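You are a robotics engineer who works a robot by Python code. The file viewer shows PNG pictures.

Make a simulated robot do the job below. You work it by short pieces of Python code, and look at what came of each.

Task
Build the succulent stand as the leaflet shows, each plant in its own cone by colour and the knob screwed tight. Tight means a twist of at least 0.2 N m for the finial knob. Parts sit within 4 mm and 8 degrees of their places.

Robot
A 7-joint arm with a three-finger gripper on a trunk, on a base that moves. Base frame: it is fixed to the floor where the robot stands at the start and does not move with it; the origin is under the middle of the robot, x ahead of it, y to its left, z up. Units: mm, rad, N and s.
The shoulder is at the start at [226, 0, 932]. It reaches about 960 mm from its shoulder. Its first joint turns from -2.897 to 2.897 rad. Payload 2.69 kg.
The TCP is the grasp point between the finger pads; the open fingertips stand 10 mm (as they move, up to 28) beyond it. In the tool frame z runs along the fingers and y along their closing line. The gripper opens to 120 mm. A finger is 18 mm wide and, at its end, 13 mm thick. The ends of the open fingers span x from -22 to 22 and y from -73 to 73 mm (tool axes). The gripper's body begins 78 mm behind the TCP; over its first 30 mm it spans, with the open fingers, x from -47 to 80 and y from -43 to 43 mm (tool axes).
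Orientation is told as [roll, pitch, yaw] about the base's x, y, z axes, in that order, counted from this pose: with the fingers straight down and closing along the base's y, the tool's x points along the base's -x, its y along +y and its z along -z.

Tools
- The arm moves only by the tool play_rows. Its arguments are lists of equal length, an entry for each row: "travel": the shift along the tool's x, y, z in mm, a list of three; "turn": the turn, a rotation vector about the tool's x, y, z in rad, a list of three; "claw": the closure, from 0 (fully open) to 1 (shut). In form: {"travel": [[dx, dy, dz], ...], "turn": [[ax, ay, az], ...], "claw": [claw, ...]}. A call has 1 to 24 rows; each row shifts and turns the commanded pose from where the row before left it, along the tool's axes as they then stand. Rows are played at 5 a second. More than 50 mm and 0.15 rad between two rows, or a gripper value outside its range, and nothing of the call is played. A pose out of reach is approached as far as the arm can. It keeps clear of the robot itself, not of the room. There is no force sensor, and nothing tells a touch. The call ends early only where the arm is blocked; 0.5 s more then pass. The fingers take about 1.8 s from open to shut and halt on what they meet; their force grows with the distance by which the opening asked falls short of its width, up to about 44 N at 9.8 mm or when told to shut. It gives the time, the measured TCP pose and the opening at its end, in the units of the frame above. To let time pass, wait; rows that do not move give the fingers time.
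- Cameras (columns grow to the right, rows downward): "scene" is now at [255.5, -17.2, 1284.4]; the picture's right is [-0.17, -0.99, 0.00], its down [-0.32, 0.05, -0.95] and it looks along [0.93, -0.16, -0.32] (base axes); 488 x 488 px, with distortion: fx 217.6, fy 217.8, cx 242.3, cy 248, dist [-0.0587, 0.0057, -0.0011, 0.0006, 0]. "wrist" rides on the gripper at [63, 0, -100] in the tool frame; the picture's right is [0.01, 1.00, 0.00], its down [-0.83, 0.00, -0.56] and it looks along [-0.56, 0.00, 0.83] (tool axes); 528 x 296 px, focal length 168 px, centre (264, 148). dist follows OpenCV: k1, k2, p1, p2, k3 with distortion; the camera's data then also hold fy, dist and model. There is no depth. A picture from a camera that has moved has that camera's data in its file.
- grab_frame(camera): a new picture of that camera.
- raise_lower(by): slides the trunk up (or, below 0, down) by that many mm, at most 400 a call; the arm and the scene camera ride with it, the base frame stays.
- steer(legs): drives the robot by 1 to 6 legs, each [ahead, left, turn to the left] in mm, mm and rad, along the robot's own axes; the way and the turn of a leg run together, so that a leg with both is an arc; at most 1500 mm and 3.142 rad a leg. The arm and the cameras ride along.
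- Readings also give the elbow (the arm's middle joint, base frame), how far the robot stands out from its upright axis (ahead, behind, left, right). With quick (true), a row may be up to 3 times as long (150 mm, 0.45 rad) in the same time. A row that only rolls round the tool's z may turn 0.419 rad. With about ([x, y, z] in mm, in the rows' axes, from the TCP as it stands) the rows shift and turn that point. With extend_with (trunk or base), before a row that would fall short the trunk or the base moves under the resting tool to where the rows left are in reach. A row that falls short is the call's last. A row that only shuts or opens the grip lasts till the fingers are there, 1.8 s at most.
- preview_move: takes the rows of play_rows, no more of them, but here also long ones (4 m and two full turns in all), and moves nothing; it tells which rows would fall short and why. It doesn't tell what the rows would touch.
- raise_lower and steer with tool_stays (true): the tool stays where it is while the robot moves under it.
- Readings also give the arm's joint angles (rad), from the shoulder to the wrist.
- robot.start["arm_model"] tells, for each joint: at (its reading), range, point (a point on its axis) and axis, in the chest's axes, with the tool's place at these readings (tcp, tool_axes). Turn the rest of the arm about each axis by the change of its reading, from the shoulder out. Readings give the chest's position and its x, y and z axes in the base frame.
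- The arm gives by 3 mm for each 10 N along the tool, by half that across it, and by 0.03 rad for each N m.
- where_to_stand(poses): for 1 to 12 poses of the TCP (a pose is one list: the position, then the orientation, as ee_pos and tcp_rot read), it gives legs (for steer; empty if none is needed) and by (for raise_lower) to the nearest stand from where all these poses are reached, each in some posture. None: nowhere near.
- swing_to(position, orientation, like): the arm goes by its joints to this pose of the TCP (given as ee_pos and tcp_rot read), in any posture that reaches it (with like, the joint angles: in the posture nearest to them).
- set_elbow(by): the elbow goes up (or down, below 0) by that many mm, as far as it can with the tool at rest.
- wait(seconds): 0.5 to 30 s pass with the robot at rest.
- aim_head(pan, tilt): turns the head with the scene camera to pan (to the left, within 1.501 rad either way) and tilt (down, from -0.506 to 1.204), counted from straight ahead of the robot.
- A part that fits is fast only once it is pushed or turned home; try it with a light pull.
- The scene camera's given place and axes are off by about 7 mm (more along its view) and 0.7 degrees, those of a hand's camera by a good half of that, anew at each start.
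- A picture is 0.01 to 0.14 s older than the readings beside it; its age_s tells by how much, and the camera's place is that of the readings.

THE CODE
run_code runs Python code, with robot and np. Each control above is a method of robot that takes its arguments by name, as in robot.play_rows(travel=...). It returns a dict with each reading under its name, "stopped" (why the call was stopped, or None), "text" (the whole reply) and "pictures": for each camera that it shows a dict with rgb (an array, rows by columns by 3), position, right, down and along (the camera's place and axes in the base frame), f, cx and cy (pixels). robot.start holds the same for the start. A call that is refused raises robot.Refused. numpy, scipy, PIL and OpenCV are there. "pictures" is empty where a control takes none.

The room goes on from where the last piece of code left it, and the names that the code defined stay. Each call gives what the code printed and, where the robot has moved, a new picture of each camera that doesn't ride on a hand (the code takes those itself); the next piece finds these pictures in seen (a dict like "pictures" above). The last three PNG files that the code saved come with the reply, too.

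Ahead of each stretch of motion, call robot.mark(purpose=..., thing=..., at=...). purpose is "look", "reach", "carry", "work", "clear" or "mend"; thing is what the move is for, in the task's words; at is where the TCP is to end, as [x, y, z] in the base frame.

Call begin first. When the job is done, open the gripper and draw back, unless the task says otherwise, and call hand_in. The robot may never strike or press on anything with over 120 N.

Request:
begin()

```text
The code runs in /workdir/runs/start0.
time_s: 0.0
ee_pos: [395.3, 300.4, 1081.8]
tcp_rot: [0.002, -0.001, -0.001]
width: 120.0
joint angles: [0.061, 2.129, -0.901, 1.744, -0.827, 2.011, -1.086]
elbow: [522.3, 11.8, 1142.4]
trunk travel left (down, up): [-509.0, 104.0]
robot x, y, heading: [1.7, 0.4, -0.002]
stands out: [598.0, 306.0, 383.0, 306.0]
chest position: [125.9, -0.6, 932.1]
chest axes: [[1.0, 0.0, 0.0], [0.0, 1.0, 0.0], [0.0, 0.0, 1.0]]
head pan, tilt: [-0.171, 0.326]
at 0 s; pictures: scene
```

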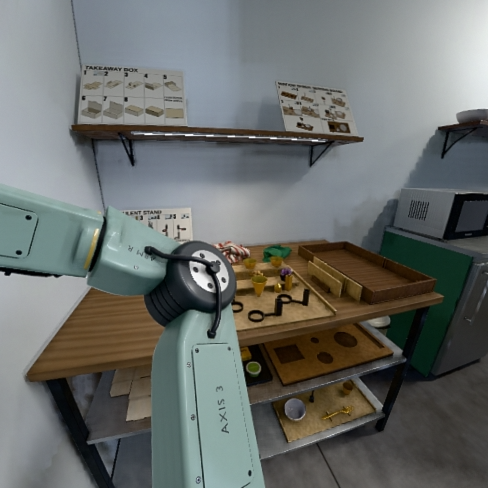

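```python
import numpy as np, cv2
from PIL import Image
print(robot.start.keys())
for k,v in robot.start.items():
    if k not in('pictures','text'): print(k, v)
p=robot.start['pictures']['scene']
print({k:(v if k!='rgb' else v.shape) for k,v in p.items()})
def up(rgb,box=None,s=3,name='a.png'):
    im=Image.fromarray(np.asarray(rgb).astype(np.uint8))
    if box: im=im.crop(box)
    im=im.resize((int(im.width*s),int(im.height*s)),Image.LANCZOS); im.save(name)
up(p['rgb'],None,2.5,'a.png')
up(p['rgb'],(200,220,380,350),6,'b.png')
w=robot.grab_frame(camera='wrist')
print({k:(v if k!='rgb' else v.shape) for k,v in w['pictures']['wrist'].items()})
up(w['pictures']['wrist']['rgb'],None,2,'c.png')
```

```text
dict_keys(['stopped', 'text', 'time_s', 'ee_pos', 'tcp_rot', 'width', 'joint angles', 'elbow', 'trunk travel left (down, up)', 'robot x, y, heading', 'stands out', 'chest position', 'chest axes', 'head pan, tilt', 'pictures', 'arm_model'])
stopped None
time_s 0.0
ee_pos [395.3, 300.4, 1081.8]
tcp_rot [0.002, -0.001, -0.001]
width 120.0
joint angles [0.061, 2.129, -0.901, 1.744, -0.827, 2.011, -1.086]
elbow [522.3, 11.8, 1142.4]
trunk travel left (down, up) [-509.0, 104.0]
robot x, y, heading [1.7, 0.4, -0.002]
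stands out [598.0, 306.0, 383.0, 306.0]
chest position [125.9, -0.6, 932.1]
chest axes [[1.0, 0.0, 0.0], [0.0, 1.0, 0.0], [0.0, 0.0, 1.0]]
head pan, tilt [-0.171, 0.326]
arm_model {'at': [0.06056, 2.12913, -0.90076, 1.74411, -0.82694, 2.00992, -1.08525], 'range': [[-2.86234, 2.86234], [-1.15192, 2.16421], [-2.56563, 2.56563], [0.03491, 2.56563], [-2.86234, 2.86234], [-2.00713, 2.00713], [-3.00197, 3.00197]], 'point': [[100.0, 0.0, 100.0], [100.0, 0.0, 0.0], [191.4, -5.5, 57.2], [394.9, 9.8, 209.3], [373.9, 105.0, 280.1], [270.4, 300.6, 384.8], [270.4, 300.8, 314.8]], 'axis': [[0.0, 0.0, -1.0], [-0.0605, -0.9982, 0.0], [0.8466, -0.0513, 0.5298], [-0.4521, -0.5947, 0.6648], [-0.4227, 0.7992, 0.4274], [-0.8841, -0.4673, -0.0007], [-0.0005, 0.0025, -1.0]], 'slides': [False, False, False, False, False, False, False], 'tcp': [270.3, 301.2, 149.4], 'tool_axes': [[-1.0, -0.0006, 0.0005], [-0.0006, 1.0, 0.0025], [-0.0005, 0.0025, -1.0]]}
{'position': array([ 255.5,  -17.2, 1284.4]), 'right': array([-0.1705, -0.9854,  0.    ]), 'down': array([-0.3158,  0.0546, -0.9472]), 'along': array([ 0.9334, -0.1615, -0.3205]), 'f': 217.6, 'cx': 242.3, 'cy': 248.0, 'fy': 217.8, 'dist': array([-0.0587,  0.0057, -0.0011,  0.0006,  0.    ]), 'model': 'radial', 'age_s': 0.023, 'rgb': (488, 488, 3)}
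{'position': array([ 331.9,  300. , 1182.1]), 'right': array([-0.0051,  1.    ,  0.0021]), 'down': array([0.831 , 0.0031, 0.5563]), 'along': array([ 0.5563,  0.0045, -0.831 ]), 'f': 168.5, 'cx': 264.0, 'cy': 148.0, 'age_s': 0.026, 'rgb': (296, 528, 3)}
at 0 s; pictures: a.png, b.png, c.png
```

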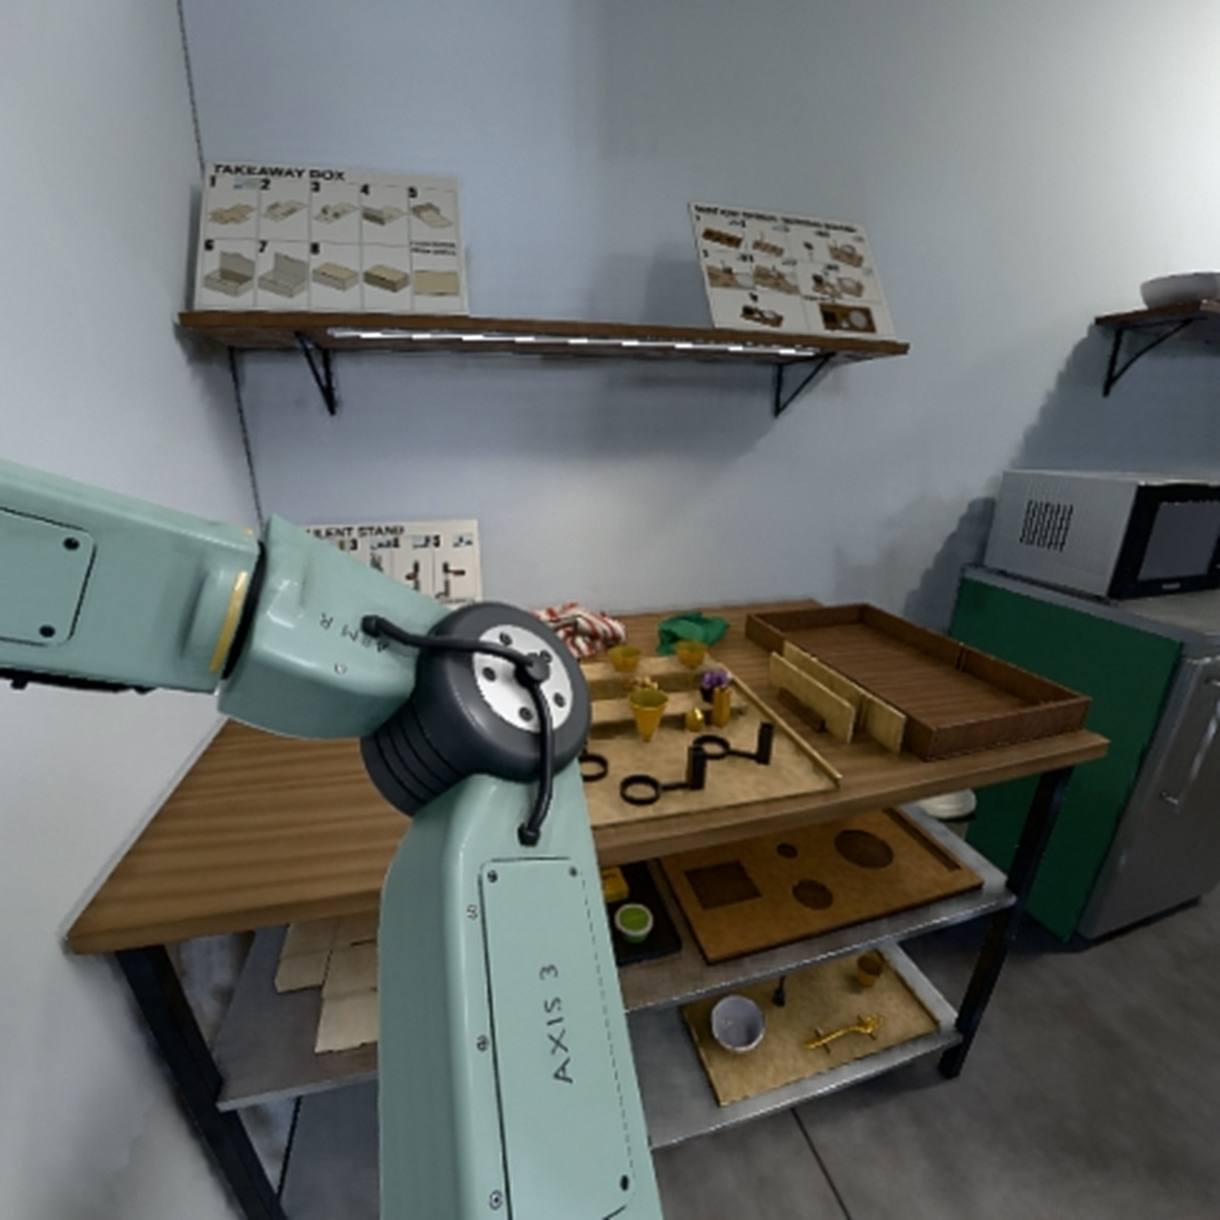

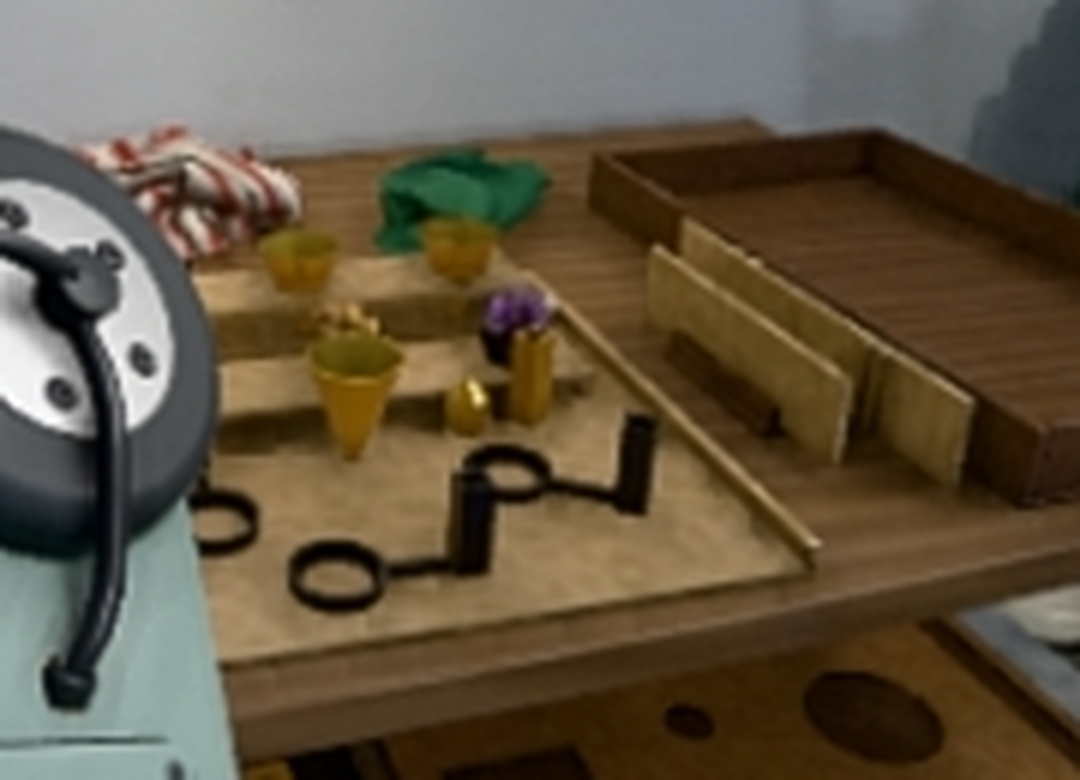

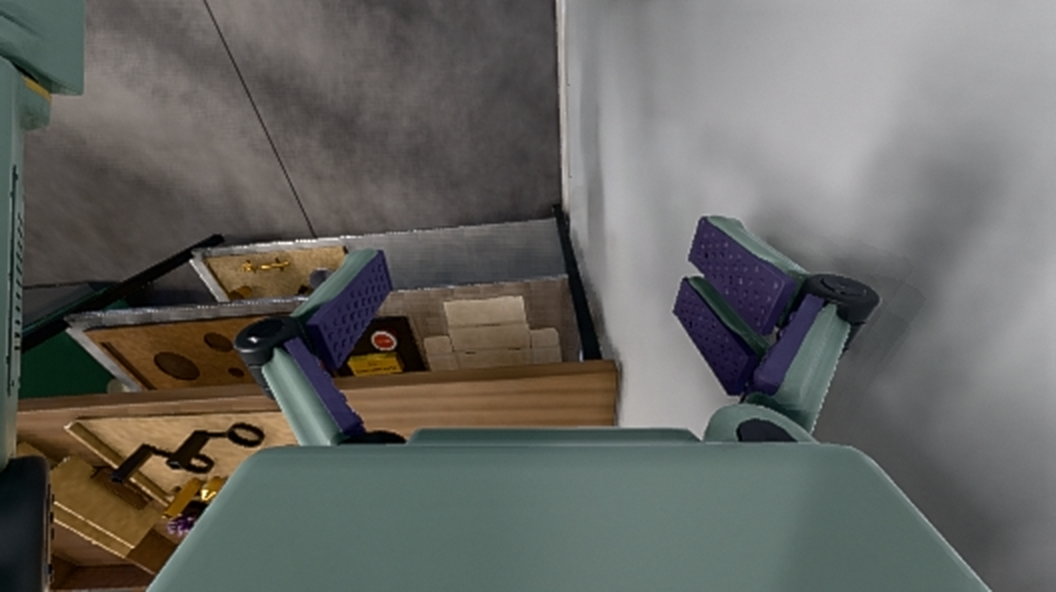

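```python
from scipy.spatial.transform import Rotation as Rot
S0=robot.start['pictures']['scene']; W0=w['pictures']['wrist']
def camR(p): return np.array([p['right'],p['down'],p['along']],float)
def Kd(p):
    K=np.array([[p['f'],0,p['cx']],[0,p.get('fy',p['f']),p['cy']],[0,0,1.]]); d=np.array(p.get('dist',np.zeros(5)),float); return K,d
def ray(p,uv):
    K,d=Kd(p); n=cv2.undistortPointsIter(np.array([[uv]],float),K,d,None,None,(3,50,1e-9))[0,0]
    v=camR(p).T@np.array([n[0],n[1],1.]); return np.array(p['position'],float),v/np.linalg.norm(v)
def proj(p,P):
    P=np.atleast_2d(np.array(P,float)); K,d=Kd(p); c=(P-p['position'])@camR(p).T
    return cv2.projectPoints(c,np.zeros(3),np.zeros(3),K,d)[0][:,0]
def onz(p,uv,z):
    o,v=ray(p,uv); return o+v*(z-o[2])/v[2]
def tri(obs):
    A=np.zeros((3,3));b=np.zeros(3)
    for p,uv in obs:
        o,v=ray(p,uv); M=np.eye(3)-np.outer(v,v); A+=M; b+=M@o
    X=np.linalg.solve(A,b); return X,[np.round(proj(p,X)[0]-uv,1) for p,uv in obs]
np.set_printoptions(precision=3,suppress=True,linewidth=150)
print(tri([(S0,(27,375)),(W0,(308,181))]))
print(tri([(S0,(256,315.5)),(W0,(98,229))]))
print(tri([(S0,(236,307)),(W0,(122,217))]))
print(tri([(S0,(256,315.5)),(W0,(122,217))]))
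print(tri([(S0,(335,313)),(W0,(34,211))]))
print('wall/floor',onz(W0,(279,20),0),onz(W0,(282,100),0))
up(W0['rgb'],(0,150,200,296),6,'c.png')
```

```text
(array([687.334, 429.593, 837.063]), [array([-0.9,  4. ]), array([0.1, 3.1])])
(array([ 756.329, -139.958,  921.559]), [array([-0.9, -3.4]), array([ 0.5, -3.8])])
(array([761.704, -88.9  , 917.132]), [array([0.7, 7.2]), array([-2.2,  7.8])])
(array([ 831.88 , -162.584,  849.852]), [array([0.2, 0.9]), array([-0.2,  1. ])])
(array([ 799.035, -424.793,  849.548]), [array([0.2, 0.5]), array([-0.1,  0.5])])
wall/floor [260.772 385.98    0.   ] [713.126 431.972   0.   ]
at 0 s; pictures: c.png
```

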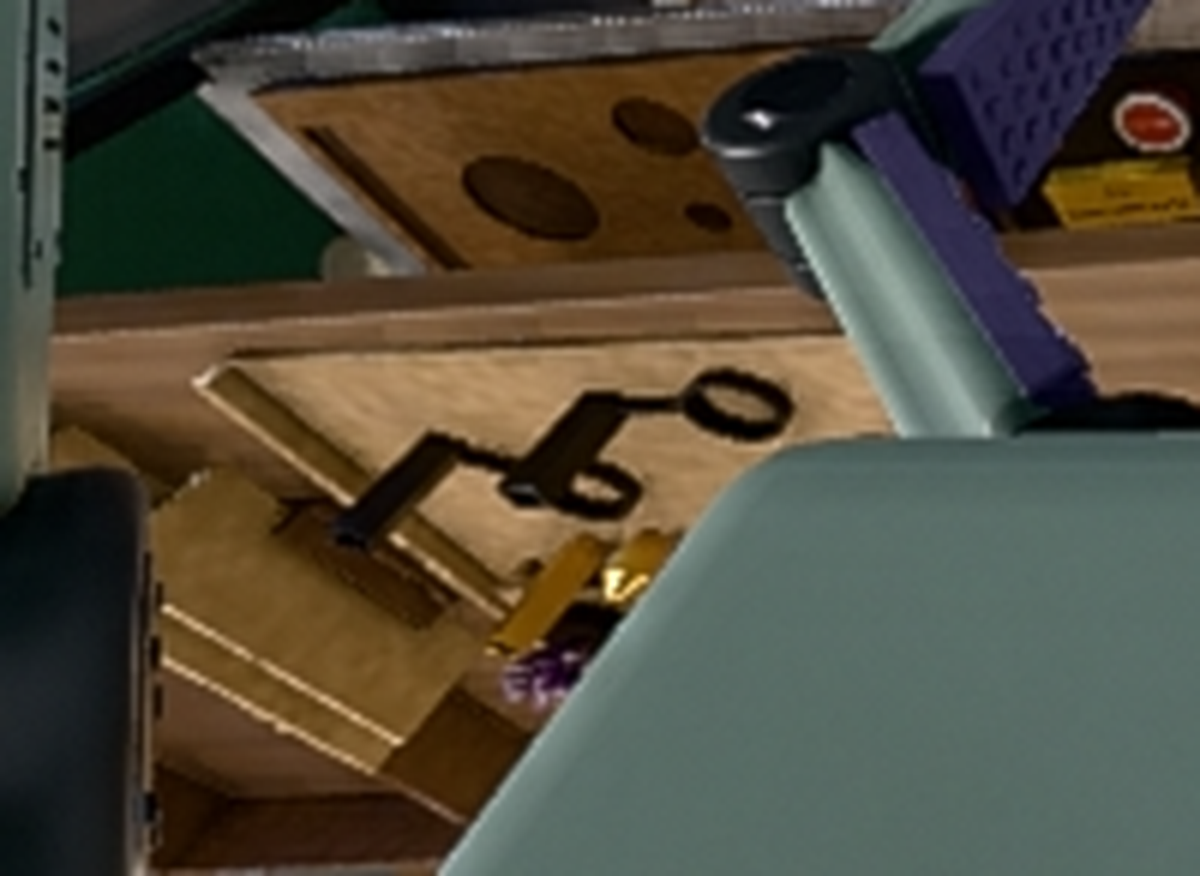

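```python
for n,uv in dict(FL=(27,375),FR=(443,295.5),BR=(326,240),back=(250,246),trayFR=(335,315),trayF=(238,330),trayBR=(283,263),ring1=(256,317),sl1=(278,314),ring2=(285,300),sl2=(305,305),knob=(278,291),tube=(288,290),cone=(258,295),L=(92,288)).items():
    print(n,onz(S0,uv,842))
AM=robot.start['arm_model']
def fk(q,chest=np.array([0,0,0.]),CR=np.eye(3),full=False):
    T=np.eye(4); pts=[]
    for i in range(7):
        a=np.array(AM['axis'][i]);a=a/np.linalg.norm(a);pt=np.array(AM['point'][i])
        pts.append(T[:3,:3]@pt+T[:3,3])
        R=Rot.from_rotvec(a*(q[i]-AM['at'][i])).as_matrix(); Ti=np.eye(4);Ti[:3,:3]=R;Ti[:3,3]=pt-R@pt; T=T@Ti
    P=T[:3,:3]@np.array(AM['tcp'])+T[:3,3]; R=T[:3,:3]@np.array(AM['tool_axes']).T
    if full: return CR@P+chest,CR@R,[CR@x+chest for x in pts]
    return CR@P+chest,CR@R
print(fk([0,0,0,0,0,0,0],full=True))
print(fk([0,1.571,0,0,0,0,0],full=True))
print(fk([0,1.571,0,1,0,0,0],full=True))
print(fk([0,1.571,0,0,0,1,0],full=True))
print(robot.start['text'])
import time
```

```text
FL [694.63 430.8  842.  ]
FR [ 824.943 -925.068  842.   ]
BR [1617.081 -862.409  842.   ]
back [1575.402 -296.528  842.   ]
trayFR [ 800.887 -426.615  842.   ]
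trayF [786.409 -95.854 842.   ]
trayBR [1263.855 -409.744  842.   ]
ring1 [ 839.345 -163.885  842.   ]
sl1 [ 842.233 -240.378  842.   ]
ring2 [ 920.501 -293.928  842.   ]
sl2 [ 875.78  -353.189  842.   ]
knob [ 988.869 -289.567  842.   ]
tube [ 989.271 -332.094  842.   ]
cone [ 973.107 -203.183  842.   ]
L [1134.593  470.56   842.   ]
(array([  99.866,    0.067, -955.467]), array([[-1., -0.,  0.],
       [-0.,  1., -0.],
       [-0., -0., -1.]]), [array([100.,   0., 100.]), array([100.,   0.,   0.]), array([ 100.005,    0.04 , -107.963]), array([ 135.212,    0.024, -360.037]), array([  99.97 ,    0.072, -475.253]), array([  99.887,    0.038, -720.066]), array([  99.882,    0.081, -790.067])])
(array([1055.467,    0.091,    0.06 ]), array([[ 0., -0.,  1.],
       [ 0.,  1.,  0.],
       [-1.,  0.,  0.]]), [array([100.,   0., 100.]), array([100.,   0.,   0.]), array([207.963,   0.042,   0.027]), array([460.03 ,   0.032,  35.285]), array([575.253,   0.084,   0.067]), array([820.066,   0.056,   0.033]), array([890.067,   0.1  ,   0.043])])
(array([811.387,   0.128, 517.296]), array([[ 0.842, -0.   ,  0.54 ],
       [ 0.   ,  1.   ,  0.   ],
       [-0.54 , -0.   ,  0.842]]), [array([100.,   0., 100.]), array([100.,   0.,   0.]), array([207.963,   0.042,   0.027]), array([460.03 ,   0.032,  35.285]), array([551.92 ,   0.092, 113.213]), array([684.222,   0.079, 319.199]), array([722.035,   0.128, 378.107])])
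(array([947.231,   0.106, 198.131]), array([[ 0.842, -0.   ,  0.54 ],
       [ 0.   ,  1.   ,  0.   ],
       [-0.54 , -0.   ,  0.842]]), [array([100.,   0., 100.]), array([100.,   0.,   0.]), array([207.963,   0.042,   0.027]), array([460.03 ,   0.032,  35.285]), array([575.253,   0.084,   0.067]), array([820.066,   0.056,   0.033]), array([857.88 ,   0.105,  58.942])])
time_s: 0.0
ee_pos: [395.3, 300.4, 1081.8]
tcp_rot: [0.002, -0.001, -0.001]
width: 120.0
joint angles: [0.061, 2.129, -0.901, 1.744, -0.827, 2.011, -1.086]
elbow: [522.3, 11.8, 1142.4]
trunk travel left (down, up): [-509.0, 104.0]
robot x, y, heading: [1.7, 0.4, -0.002]
stands out: [598.0, 306.0, 383.0, 306.0]
chest position: [125.9, -0.6, 932.1]
chest axes: [[1.0, 0.0, 0.0], [0.0, 1.0, 0.0], [0.0, 0.0, 1.0]]
head pan, tilt: [-0.171, 0.326]
at 0 s; pictures: none, as the robot has not moved
```

```python
from scipy.optimize import least_squares
R0=np.diag([-1.,1,-1])
def rpy2R(r): return Rot.from_euler('xyz',r).as_matrix()@R0
def R2rpy(R): return Rot.from_matrix(R@R0.T).as_euler('xyz')
QL=np.array(AM['range'])
def ik(P,R,q0,chest,CR=np.eye(3),wq=0.5):
    q0=np.clip(np.array(q0,float),QL[:,0]+1e-3,QL[:,1]-1e-3)
    def f(q):
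        p,r=fk(q,chest,CR); return np.r_[p-P,300*Rot.from_matrix(r@R.T).as_rotvec(),wq*(q-q0)]
    s=least_squares(f,q0,bounds=(QL[:,0],QL[:,1]),max_nfev=60)
    return s.x,np.linalg.norm(s.fun[:6])
def segs(q,chest,CR=np.eye(3)):
    P,R,pts=fk(q,chest,CR,True)
    return [(pts[1],pts[3],62),(pts[3],pts[5],55),(pts[5],P-78*R[:,2],55),(P-78*R[:,2],P,45)]
def segdist(p1,q1,p2,q2):
    d1=q1-p1;d2=q2-p2;r=p1-p2;a=d1@d1;e=d2@d2;f=d2@r;c=d1@r;b=d1@d2;den=a*e-b*b
    s=np.clip((b*f-c*e)/den,0,1) if den>1e-9 else 0
    t=(b*s+f)/e
    if t<0:t=0;s=np.clip(-c/a,0,1)
    elif t>1:t=1;s=np.clip((b-c)/a,0,1)
    return np.linalg.norm(p1+d1*s-p2-d2*t)
def occl(q,chest,cam,T,CR=np.eye(3)):
    sg=segs(q,chest,CR); return np.array([any(segdist(cam,t,a,b)<r for a,b,r in sg) for t in T])
chest=np.array(robot.start['chest position']); q=np.array(robot.start['joint angles'])
T=np.array([[x,y,z] for x in(800,950,1100) for y in(-400,-300,-200,-100,0,100,200) for z in(850,)],float)
print(occl(q,chest,S0['position'],T).reshape(3,-1)*1)
rng=np.random.default_rng(0)
for P,rp in [((560,230,1100),(0,-0.8,0.1)),((600,250,1050),(0,-1.0,0.1)),((600,280,1000),(0,-1.0,0.1)),((600,280,1000),(0,-1.2,0.1))]:
    print(P,rp); got=[]
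    for i in range(14):
        q0=q+rng.normal(size=7)*0.8
        qq,e=ik(np.array(P,float),rpy2R(rp),q0,chest)
        if e<1:
            el=fk(qq,chest,full=True)[2][3]
            got.append((occl(qq,chest,S0['position'],T).sum(),np.round(qq,2),np.round(el)))
    for g in sorted(got,key=lambda g:g[0])[:6]: print('  ',g)
```

```text
[[0 0 0 1 1 1 1]
 [0 0 0 1 1 1 1]
 [0 0 0 1 1 1 1]]
(560, 230, 1100) (0, -0.8, 0.1)
   (np.int64(20), array([ 0.43,  2.09, -0.8 ,  2.07, -1.56,  2.01, -1.57]), array([ 509., -103., 1133.]))
   (np.int64(20), array([ 0.43,  2.09, -0.8 ,  2.07, -1.56,  2.01, -1.57]), array([ 509., -103., 1133.]))
   (np.int64(20), array([ 0.43,  2.09, -0.8 ,  2.07, -1.56,  2.01, -1.57]), array([ 509., -103., 1133.]))
   (np.int64(20), array([ 0.43,  2.09, -0.8 ,  2.07, -1.56,  2.01, -1.57]), array([ 509., -103., 1133.]))
   (np.int64(21), array([ 0.51,  2.16, -0.81,  2.07, -1.5 ,  1.91, -1.58]), array([ 487., -118., 1153.]))
   (np.int64(21), array([ 0.51,  2.16, -0.81,  2.07, -1.5 ,  1.91, -1.58]), array([ 487., -118., 1153.]))
(600, 250, 1050) (0, -1.0, 0.1)
   (np.int64(0), array([-1.26,  1.2 ,  0.29,  2.23,  1.92,  2.01,  2.73]), array([341., 328., 835.]))
   (np.int64(17), array([ 0.36,  1.94, -0.95,  2.23, -1.92,  2.01, -1.54]), array([ 543.,  -90., 1082.]))
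   (np.int64(17), array([ 0.36,  1.94, -0.95,  2.23, -1.92,  2.01, -1.54]), array([ 543.,  -90., 1082.]))
   (np.int64(17), array([ 0.36,  1.94, -0.95,  2.23, -1.92,  2.01, -1.54]), array([ 543.,  -90., 1082.]))
   (np.int64(18), array([ 0.38,  1.97, -0.96,  2.23, -1.9 ,  1.98, -1.52]), array([ 537.,  -95., 1091.]))
   (np.int64(21), array([ 0.53,  2.16, -1.01,  2.23, -1.77,  1.75, -1.46]), array([ 490., -120., 1149.]))
(600, 280, 1000) (0, -1.0, 0.1)
   (np.int64(0), array([-2.36,  2.16,  1.18,  2.26, -2.1 , -0.47, -0.19]), array([  43.,  228., 1145.]))
   (np.int64(0), array([-2.24,  1.94,  1.11,  2.26, -1.84, -0.69, -0.36]), array([  45.,  277., 1078.]))
   (np.int64(0), array([-1.85,  1.36,  0.8 ,  2.26,  1.68,  1.39,  2.71]), array([153., 350., 881.]))
   (np.int64(11), array([ 0.27,  1.9 , -1.1 ,  2.26, -2.02,  2.01, -1.44]), array([ 558.,  -60., 1062.]))
   (np.int64(11), array([ 0.27,  1.9 , -1.1 ,  2.26, -2.02,  2.01, -1.44]), array([ 558.,  -60., 1062.]))
   (np.int64(11), array([ 0.27,  1.9 , -1.1 ,  2.26, -2.02,  2.01, -1.44]), array([ 558.,  -60., 1062.]))
(600, 280, 1000) (0, -1.2, 0.1)
   (np.int64(12), array([ 0.28,  1.94, -1.2 ,  2.36, -2.2 ,  2.01, -1.37]), array([ 553.,  -60., 1074.]))
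   (np.int64(15), array([ 0.31,  2.02, -1.22,  2.36, -2.14,  1.93, -1.31]), array([ 539.,  -67., 1101.]))
   (np.int64(17), array([ 0.36,  2.13, -1.24,  2.36, -2.08,  1.84, -1.25]), array([ 518.,  -74., 1132.]))
   (np.int64(18), array([ 0.36,  2.14, -1.25,  2.36, -2.07,  1.83, -1.25]), array([ 517.,  -74., 1134.]))
   (np.int64(19), array([ 0.37,  2.16, -1.25,  2.36, -2.06,  1.81, -1.23]), array([ 511.,  -75., 1143.]))
   (np.int64(19), array([ 0.37,  2.16, -1.25,  2.36, -2.06,  1.81, -1.23]), array([ 511.,  -75., 1143.]))
at 0 s; pictures: none, as the robot has not moved
```

```python
from scipy.spatial.transform import Slerp
ST={'r':robot.start,'claw':0.0}
def upd(r):
    ST['r']=r; return r
def cur():
    r=ST['r']; return np.array(r['ee_pos'],float),rpy2R(r['tcp_rot'])
def info(r=None):
    r=r or ST['r']
    print({k:r.get(k) for k in('stopped','time_s','ee_pos','tcp_rot','width','joint angles','elbow','chest position','robot x, y, heading')})
def toR(x):
    x=np.array(x,float); return x if x.shape==(3,3) else rpy2R(x)
def plan(wps,v=40,wv=0.12,claw=None,start=None,blend=25,nmin=1,ease=True):
    """wps: list of (P,R|rpy|None[,claw]); smooth path -> rows"""
    P0,Rc=start or cur(); Ps=[P0];Rs=[Rc];Cs=[ST['claw']]
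    for wp in wps:
        Ps.append(np.array(wp[0],float)); Rs.append(Rs[-1] if wp[1] is None else toR(wp[1])); Cs.append(wp[2] if len(wp)>2 else Cs[-1])
    s=[0]
    for i in range(1,len(Ps)):
        s.append(s[-1]+max(np.linalg.norm(Ps[i]-Ps[i-1])/v,Rot.from_matrix(Rs[i-1].T@Rs[i]).magnitude()/wv,abs(Cs[i]-Cs[i-1])*9,1e-3))
    s=np.array(s);L=s[-1]; sl=Slerp(s,Rot.from_matrix(np.array(Rs)));Ps=np.array(Ps)
    n=max(nmin,int(np.ceil(L+(1.0 if ease and L>1.5 else 0))))
    wts=np.ones(n)
    if ease and n>2: wts[0]=wts[-1]=0.5
    ts=np.minimum(np.cumsum(wts)/wts.sum()*L,L)
    poses=[(np.array([np.interp(t,s,Ps[:,k]) for k in range(3)]),sl(t).as_matrix(),float(np.interp(t,s,Cs))) for t in ts]
    tr=[];tu=[];cl=[];p,R=P0,Rc
    for P,Rn,c in poses:
        tr.append((R.T@(P-p)).tolist()); tu.append(Rot.from_matrix(R.T@Rn).as_rotvec().tolist()); cl.append(float(np.clip(c,0,1))); p,R=P,Rn
    return dict(travel=tr,turn=tu,claw=cl)
def play(rows,**kw):
    n=len(rows['claw'])
    for i in range(0,n,24):
        r=upd(robot.play_rows(**{k:v[i:i+24] for k,v in rows.items()},**kw)); ST['claw']=rows['claw'][min(n,i+24)-1]
        if r['stopped']: print('STOPPED',r['stopped']); break
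    return r
def move(wps,**kw):
    r=play(plan(wps,**kw)); info(); return r
def prev(wps,**kw):
    rows=plan(wps,**kw); print(len(rows['claw']),'rows'); print(robot.preview_move(**{k:v[:24] for k,v in rows.items()})['text'])
PICS={}
def shot(name,cam='wrist'):
    r=robot.grab_frame(camera=cam); p=dict(r['pictures'][cam]); p['cam']=cam
    rr=r if 'ee_pos' in r else ST['r']
    p['P']=np.array(rr['ee_pos'],float);p['R']=rpy2R(rr['tcp_rot']);p['width']=rr['width'];PICS[name]=p; return p
tgt=(530,280,1150)
prev([(tgt,(0,-0.65,-0.05))])
robot.mark(purpose='look',thing='leaflet and parts of the succulent stand',at=list(tgt))
move([(tgt,(0,-0.65,-0.05))])
p=shot('w1'); up(np.rot90(p['rgb'],2),None,2.5,'a.png')
```

```text
7 rows
would fall short: row 2, 3, 4, 5, 6 (row 2: joint 2, 6 at its end (1 is at the shoulder); short by 26.0 mm and 0.105 rad; another posture of the arm reaches the last pose; with extend_with the robot looks for a place from which the rows are in reach)
{'stopped': None, 'time_s': 0.9, 'ee_pos': [408.5, 299.6, 1085.2], 'tcp_rot': [0.007, -0.05, 0.002], 'width': 120.0, 'joint angles': [0.087, 2.154, -0.904, 1.742, -0.859, 2.014, -1.129], 'elbow': [516.8, 0.9, 1151.0], 'chest position': [125.9, -0.6, 931.8], 'robot x, y, heading': [1.7, 0.4, -0.002]}
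at 1 s; pictures: scene, a.png
```

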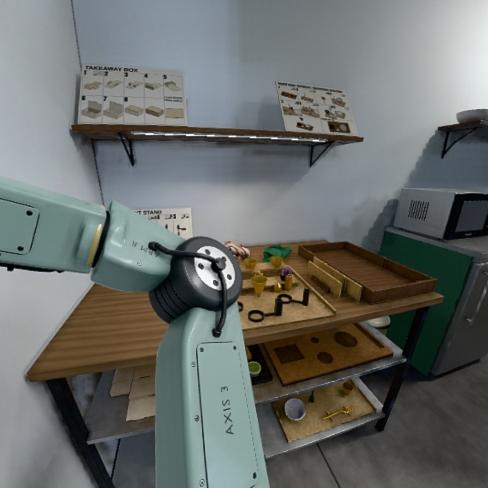

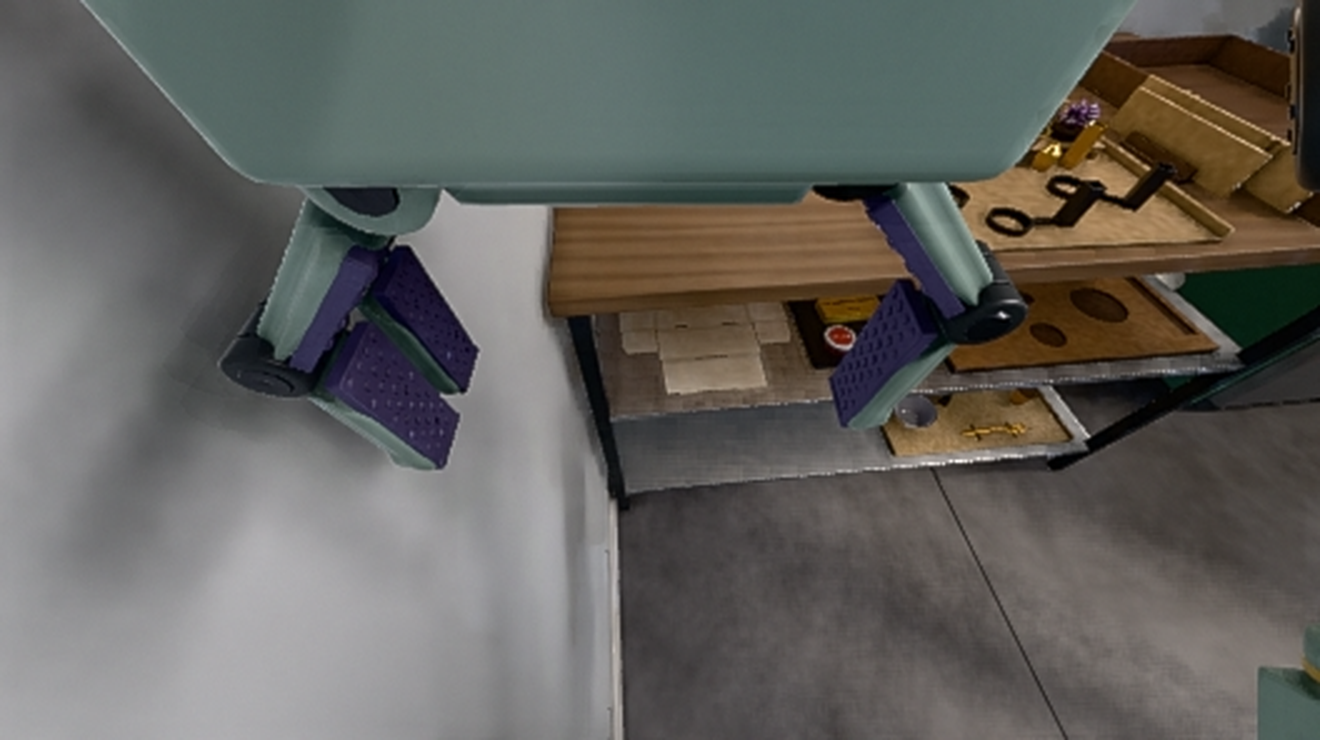

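```python
def move(wps,force=False,**kw):
    rows=plan(wps,**kw)
    t=robot.preview_move(**{k:v[:24] for k,v in rows.items()})['text']
    if 'would fall short' in t and not force:
        print('NOT MOVED:',t); return None
    r=play(rows); info(); return r
robot.mark(purpose='look',thing='leaflet and parts of the succulent stand',at=[708,187,1189])
upd(robot.raise_lower(by=104)); info()
upd(robot.steer(legs=[[335,-165,0.098]])); info()
print(ST['r']['text'])
p=shot('w2'); up(np.rot90(p['rgb'],2),None,2.5,'a.png')
p=shot('s2','scene'); up(p['rgb'],None,2.5,'b.png')
```

```text
{'stopped': None, 'time_s': 2.7, 'ee_pos': [407.7, 298.9, 1187.8], 'tcp_rot': [0.007, -0.05, 0.002], 'width': 120.0, 'joint angles': [0.093, 2.155, -0.908, 1.747, -0.857, 2.007, -1.133], 'elbow': [516.2, 1.9, 1252.1], 'chest position': [125.9, 0.1, 1036.6], 'robot x, y, heading': [1.7, 0.4, -0.002]}
{'stopped': None, 'time_s': 5.4, 'ee_pos': [714.6, 186.8, 1188.4], 'tcp_rot': [0.007, -0.052, 0.095], 'width': 120.0, 'joint angles': [0.093, 2.157, -0.908, 1.745, -0.857, 2.009, -1.133], 'elbow': [848.4, -97.1, 1256.4], 'chest position': [463.4, -137.6, 1037.0], 'robot x, y, heading': [338.8, -147.7, 0.094]}
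time_s: 5.4
ee_pos: [714.6, 186.8, 1188.4]
tcp_rot: [0.007, -0.052, 0.095]
width: 120.0
joint angles: [0.093, 2.157, -0.908, 1.745, -0.857, 2.009, -1.133]
elbow: [848.4, -97.1, 1256.4]
trunk travel left (down, up): [-614.0, -1.0]
robot x, y, heading: [338.8, -147.7, 0.094]
stands out: [592.0, 306.0, 380.0, 306.0]
chest position: [463.4, -137.6, 1037.0]
chest axes: [[0.9954, 0.0956, -0.0002], [-0.0956, 0.9954, 0.0001], [0.0002, -0.0001, 1.0]]
head pan, tilt: [-0.171, 0.326]
at 5 s; pictures: scene, a.png, b.png
```

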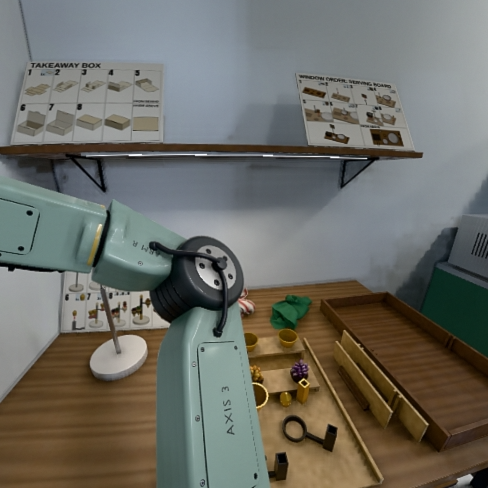

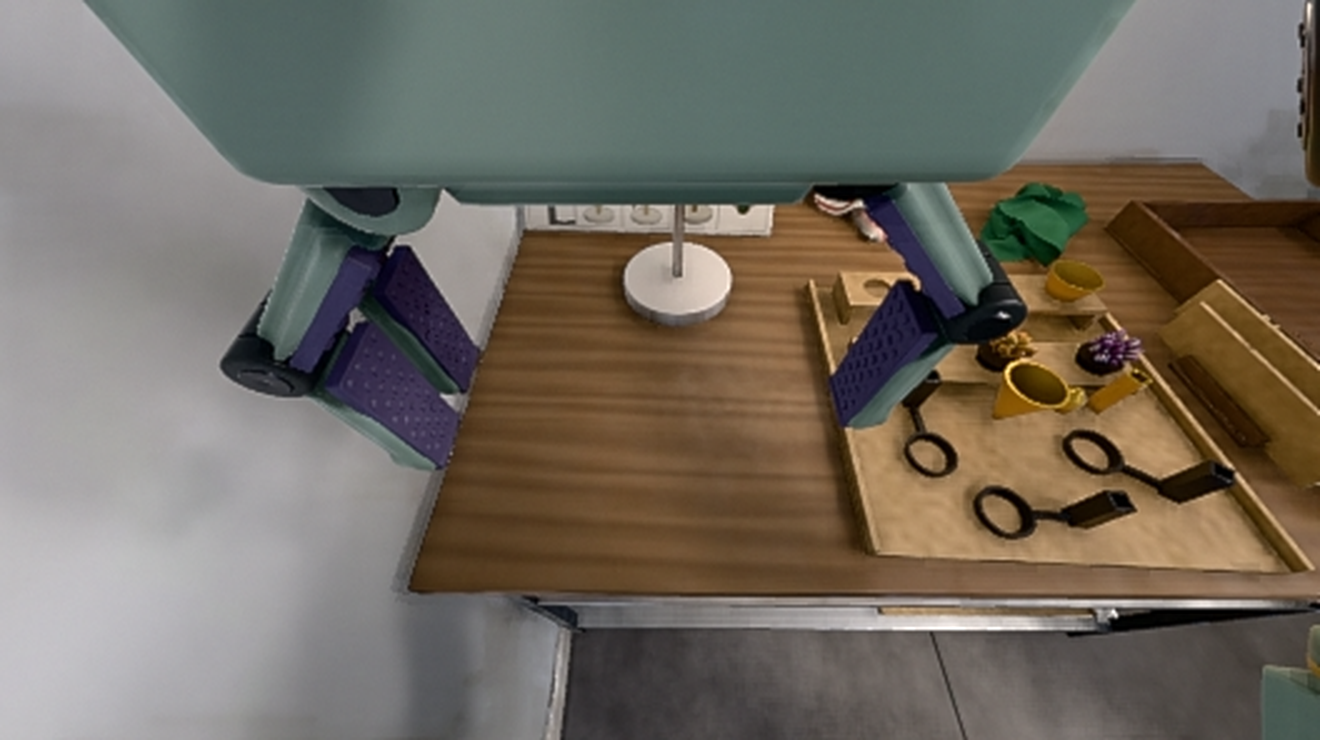

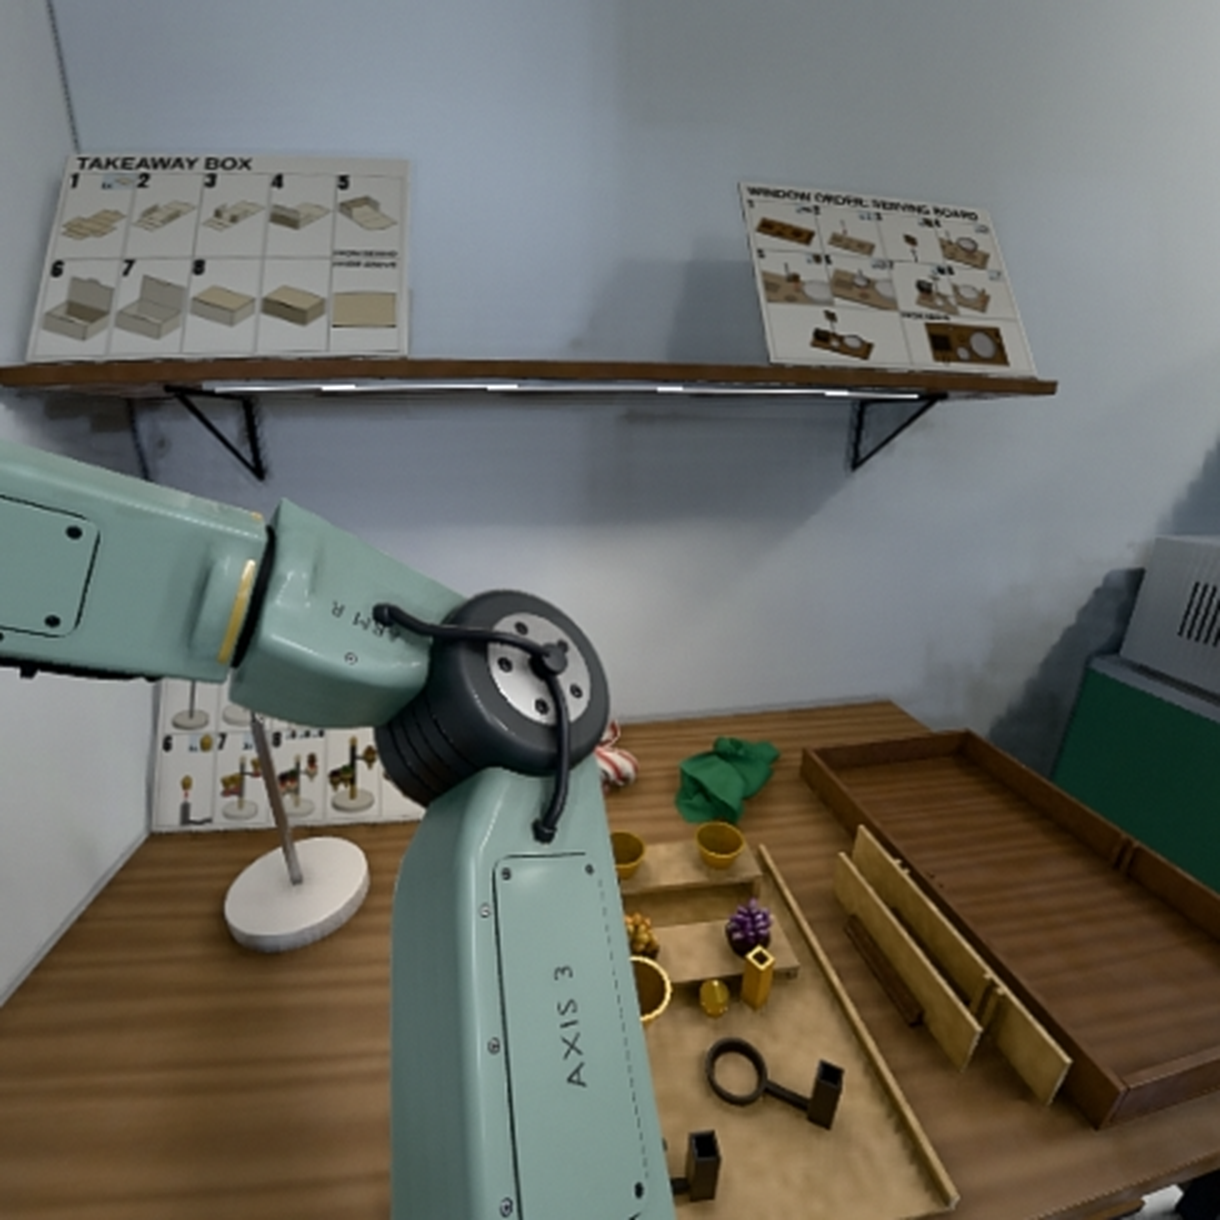

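```python
W2=PICS['w2'];S2=PICS['s2']
def crop(p,box,s,name,rot=False,grid=10,marks=None,gamma=1.0):
    """enlarge with tick labels in original pixel coords (pixel centres at integers)"""
    x0,y0,x1,y1=[int(b) for b in box]
    im=Image.fromarray(np.asarray(p['rgb']).astype(np.uint8)).crop((x0,y0,x1,y1)).resize((int((x1-x0)*s),int((y1-y0)*s)),Image.BICUBIC)
    a=np.array(im)
    if gamma!=1: a=(255*(a/255.)**gamma).astype(np.uint8)
    H,Wd=a.shape[:2]
    if rot: a=np.ascontiguousarray(a[::-1,::-1])
    def T(u,v):
        x=(u-x0+.5)*s-.5;y=(v-y0+.5)*s-.5
        return (Wd-1-x,H-1-y) if rot else (x,y)
    if grid:
        for u in range((x0//grid+1)*grid,x1,grid):
            x=int(round(T(u,0)[0])); cv2.line(a,(x,0),(x,8),(255,255,0),1); cv2.putText(a,str(u),(x-12,20),0,0.4,(255,255,0),1,cv2.LINE_AA)
        for v in range((y0//grid+1)*grid,y1,grid):
            y=int(round(T(0,v)[1])); cv2.line(a,(0,y),(8,y),(255,255,0),1); cv2.putText(a,str(v),(10,y+4),0,0.4,(255,255,0),1,cv2.LINE_AA)
    for m in marks or []:
        pts,col=m[0],m[1]; pts=np.array([T(u,v) for u,v in np.atleast_2d(pts)])
        if len(m)>2 and m[2]=='l': cv2.polylines(a,[np.round(pts*16).astype(np.int32)],False,col,1,cv2.LINE_AA,4)
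        else:
            for x,y in pts: cv2.circle(a,(int(round(x*16)),int(round(y*16))),24,col,-1,cv2.LINE_AA,4)
    if name: Image.fromarray(a).save(name)
    return a
crop(S2,(55,265,175,390),9,'a.png')
crop(W2,(30,55,215,205),7,'b.png',rot=True)
crop(S2,(235,315,385,488),7,'c.png')
print(tri([(S2,(118.5,352.5)),(W2,(527-678/2.5+.5,295-276/2.5+.5))]))
print(tri([(S2,(61,333)),(W2,(527-524/2.5+.5,295-230/2.5+.5))]))
print(tri([(S2,(294.5,428.5)),(W2,(527-1092/2.5+.5,295-451/2.5+.5))]))
print(tri([(S2,(303.5,384)),(W2,(527-1140/2.5+.5,295-378/2.5+.5))]))
print(tri([(S2,(288,334)),(W2,(527-1075/2.5+.5,295-275/2.5+.5))]))
print(tri([(S2,(331,429)),(W2,(527-1222/2.5+.5,295-473/2.5+.5))]))
```

```text
(array([1134.473,  204.021,  865.93 ]), [array([-0. ,  1.6]), array([0.1, 1.3])])
(array([1273.802,  491.5  ,  830.414]), [array([0.1, 1.6]), array([0.3, 1.4])])
(array([ 904.144, -286.091,  840.907]), [array([-0.1, -0.3]), array([-0. , -0.2])])
(array([ 970.209, -323.365,  898.911]), [array([0. , 0.3]), array([-0. ,  0.2])])
(array([1143.024, -331.322,  903.406]), [array([0.3, 1.3]), array([-0.2,  1.2])])
(array([ 865.039, -348.818,  890.421]), [array([0.2, 0.7]), array([0. , 0.5])])
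at 5 s; pictures: a.png, b.png, c.png
```

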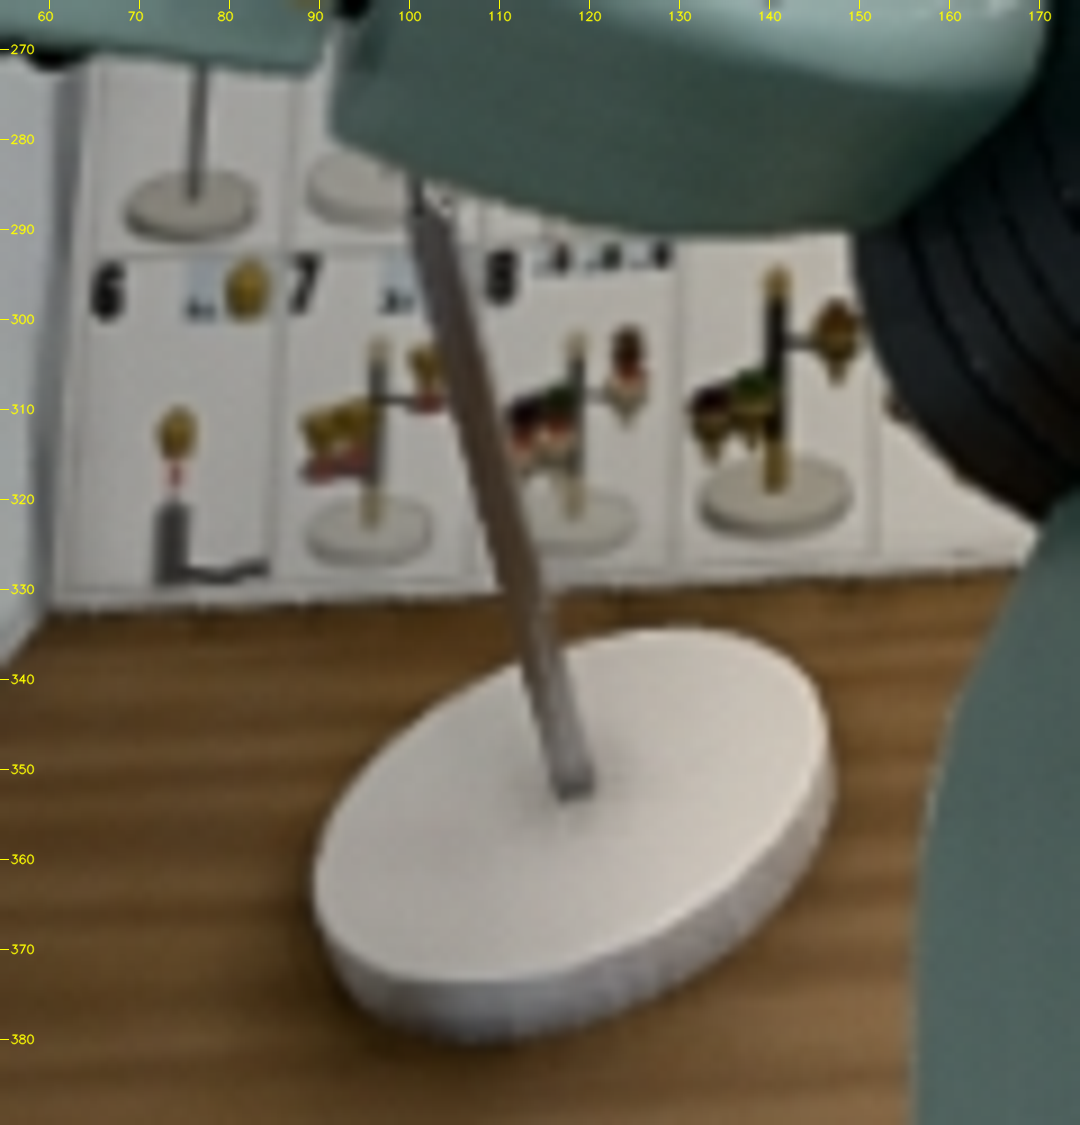

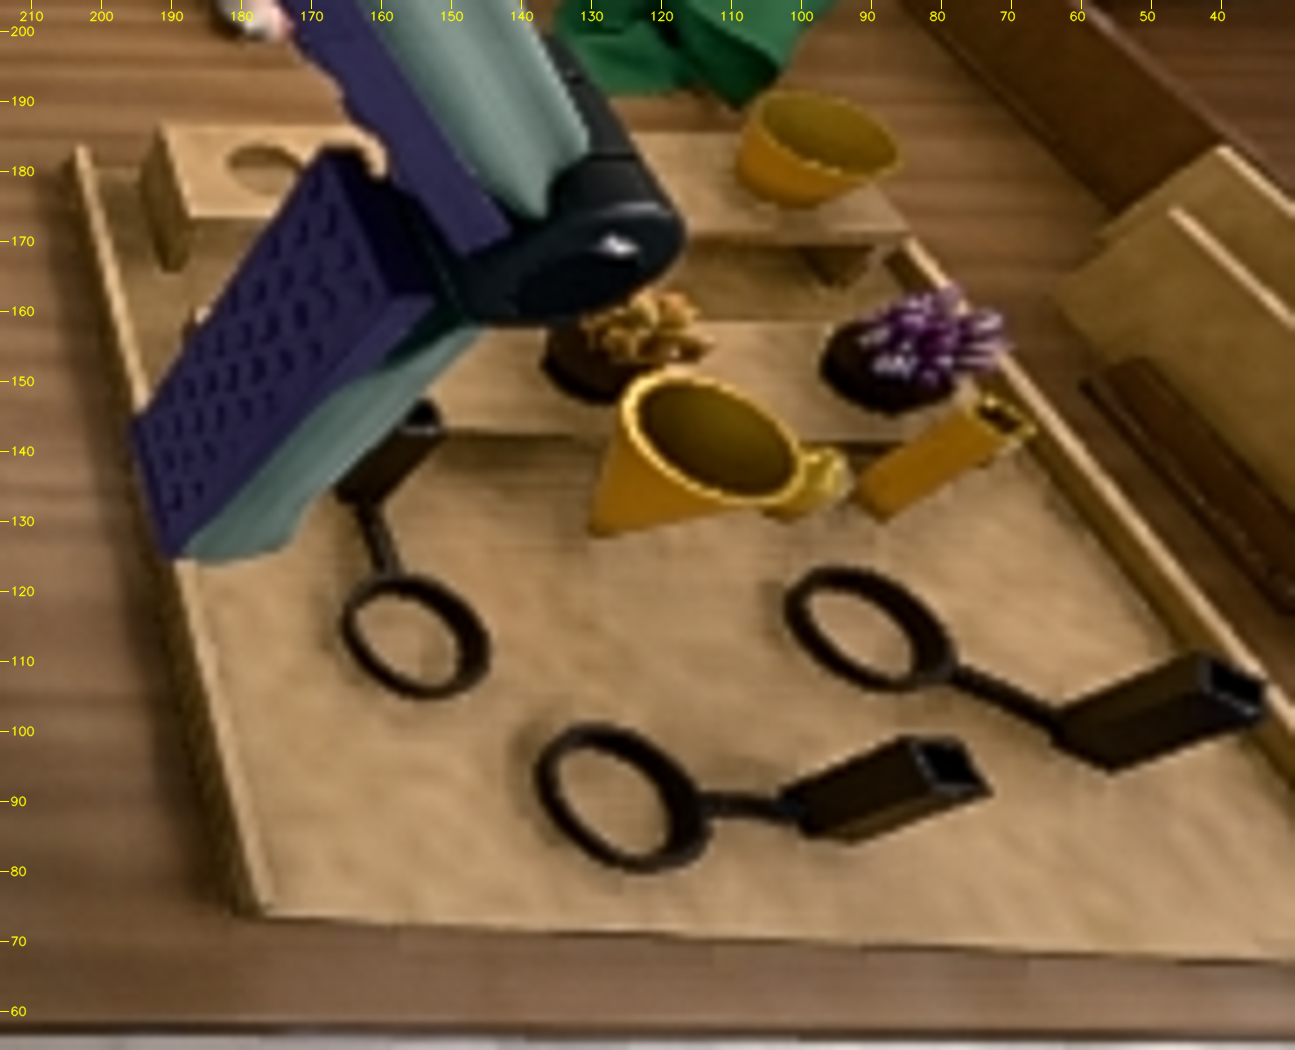

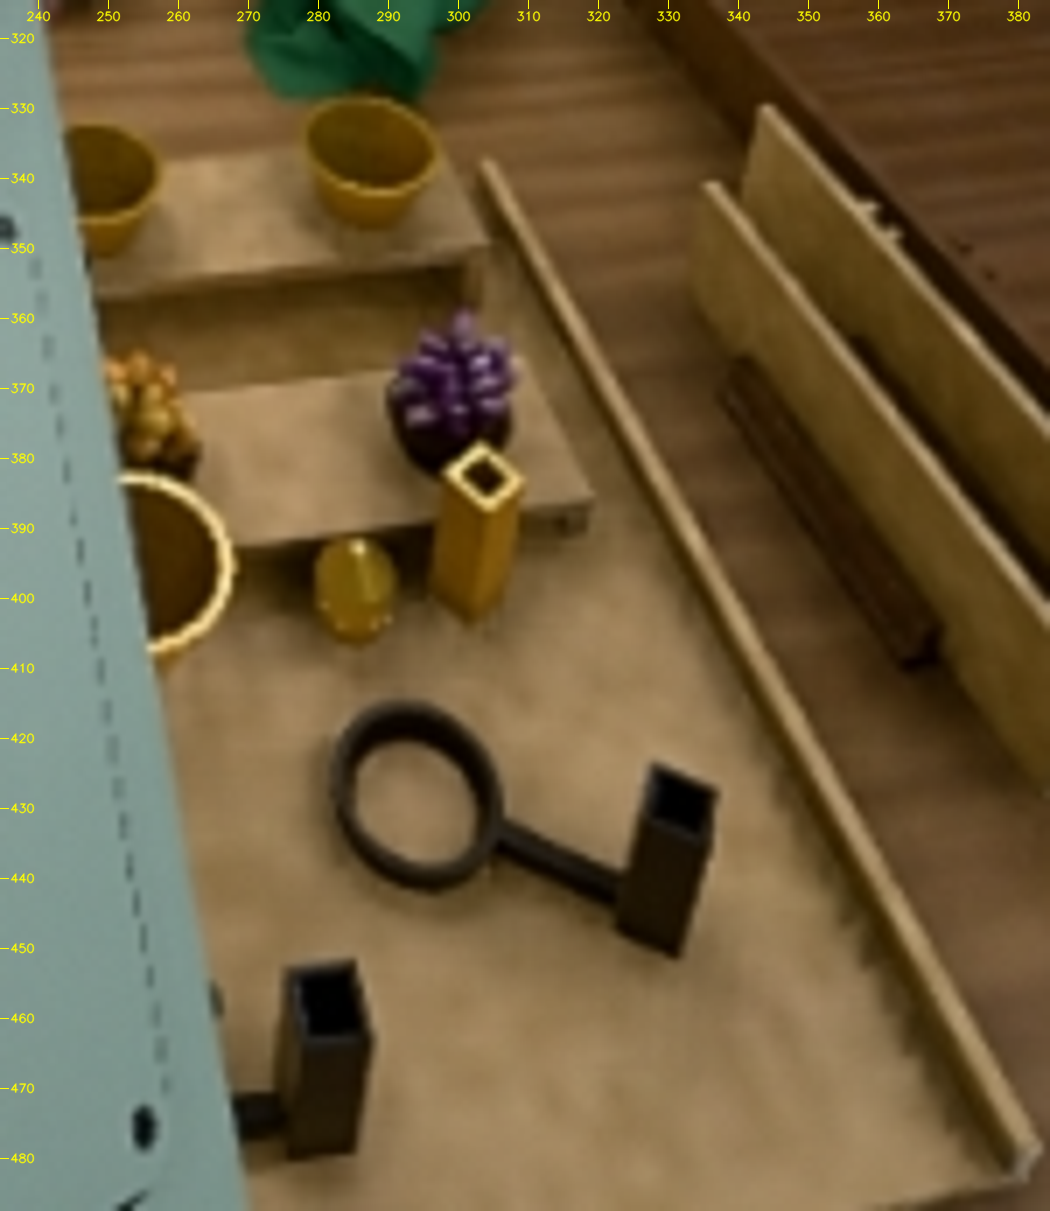

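```python
def zat(p,uv,xy):
    o,v=ray(p,uv); t=((np.array(xy)-o[:2])@v[:2])/(v[:2]@v[:2]); return o+t*v
print('post top',zat(S2,(102.5,288.5),(1134,204)))
for uv in[(61,333),(168,328)]: print(onz(S2,uv,835))
print(onz(W2,(527-770/2.5,295-236/2.5),835))
print('leaflet TR',zat(S0,(191.5,208),(1360,130)))
prev([((930,255,1165),(0,-0.3,0.096))])
prev([((930,255,1165),(0,-0.3,0.096)),((1140,335,1090),(0,-0.6,0.096))])
```

```text
post top [1135.32   201.921 1097.131]
[1277.305  492.692  835.   ]
[1292.335   90.907  835.   ]
[1277.75    52.075  835.   ]
leaflet TR [1364.803   46.989 1127.683]
7 rows
every row is in reach
13 rows
every row is in reach
at 5 s; pictures: scene
```

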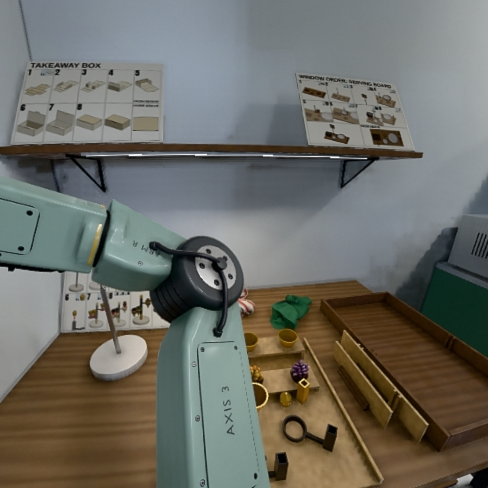

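```python
tgt=(1030,120,1110)
robot.mark(purpose='look',thing='leaflet',at=list(tgt))
move([((880,160,1165),(0,-0.25,0.13)),(tgt,(0,-0.66,0.2))])
p=shot('w3'); crop(p,(0,0,528,296),2.5,'a.png',rot=True,grid=50)
p=shot('s3','scene')
```

```text
{'stopped': None, 'time_s': 8.1, 'ee_pos': [1029.9, 119.6, 1107.6], 'tcp_rot': [-0.003, -0.658, 0.205], 'width': 120.0, 'joint angles': [0.559, 1.915, -1.096, 1.92, -1.721, 1.712, -1.873], 'elbow': [876.8, -251.4, 1173.3], 'chest position': [463.7, -137.7, 1037.5], 'robot x, y, heading': [339.2, -147.9, 0.094]}
at 8 s; pictures: scene, a.png
```

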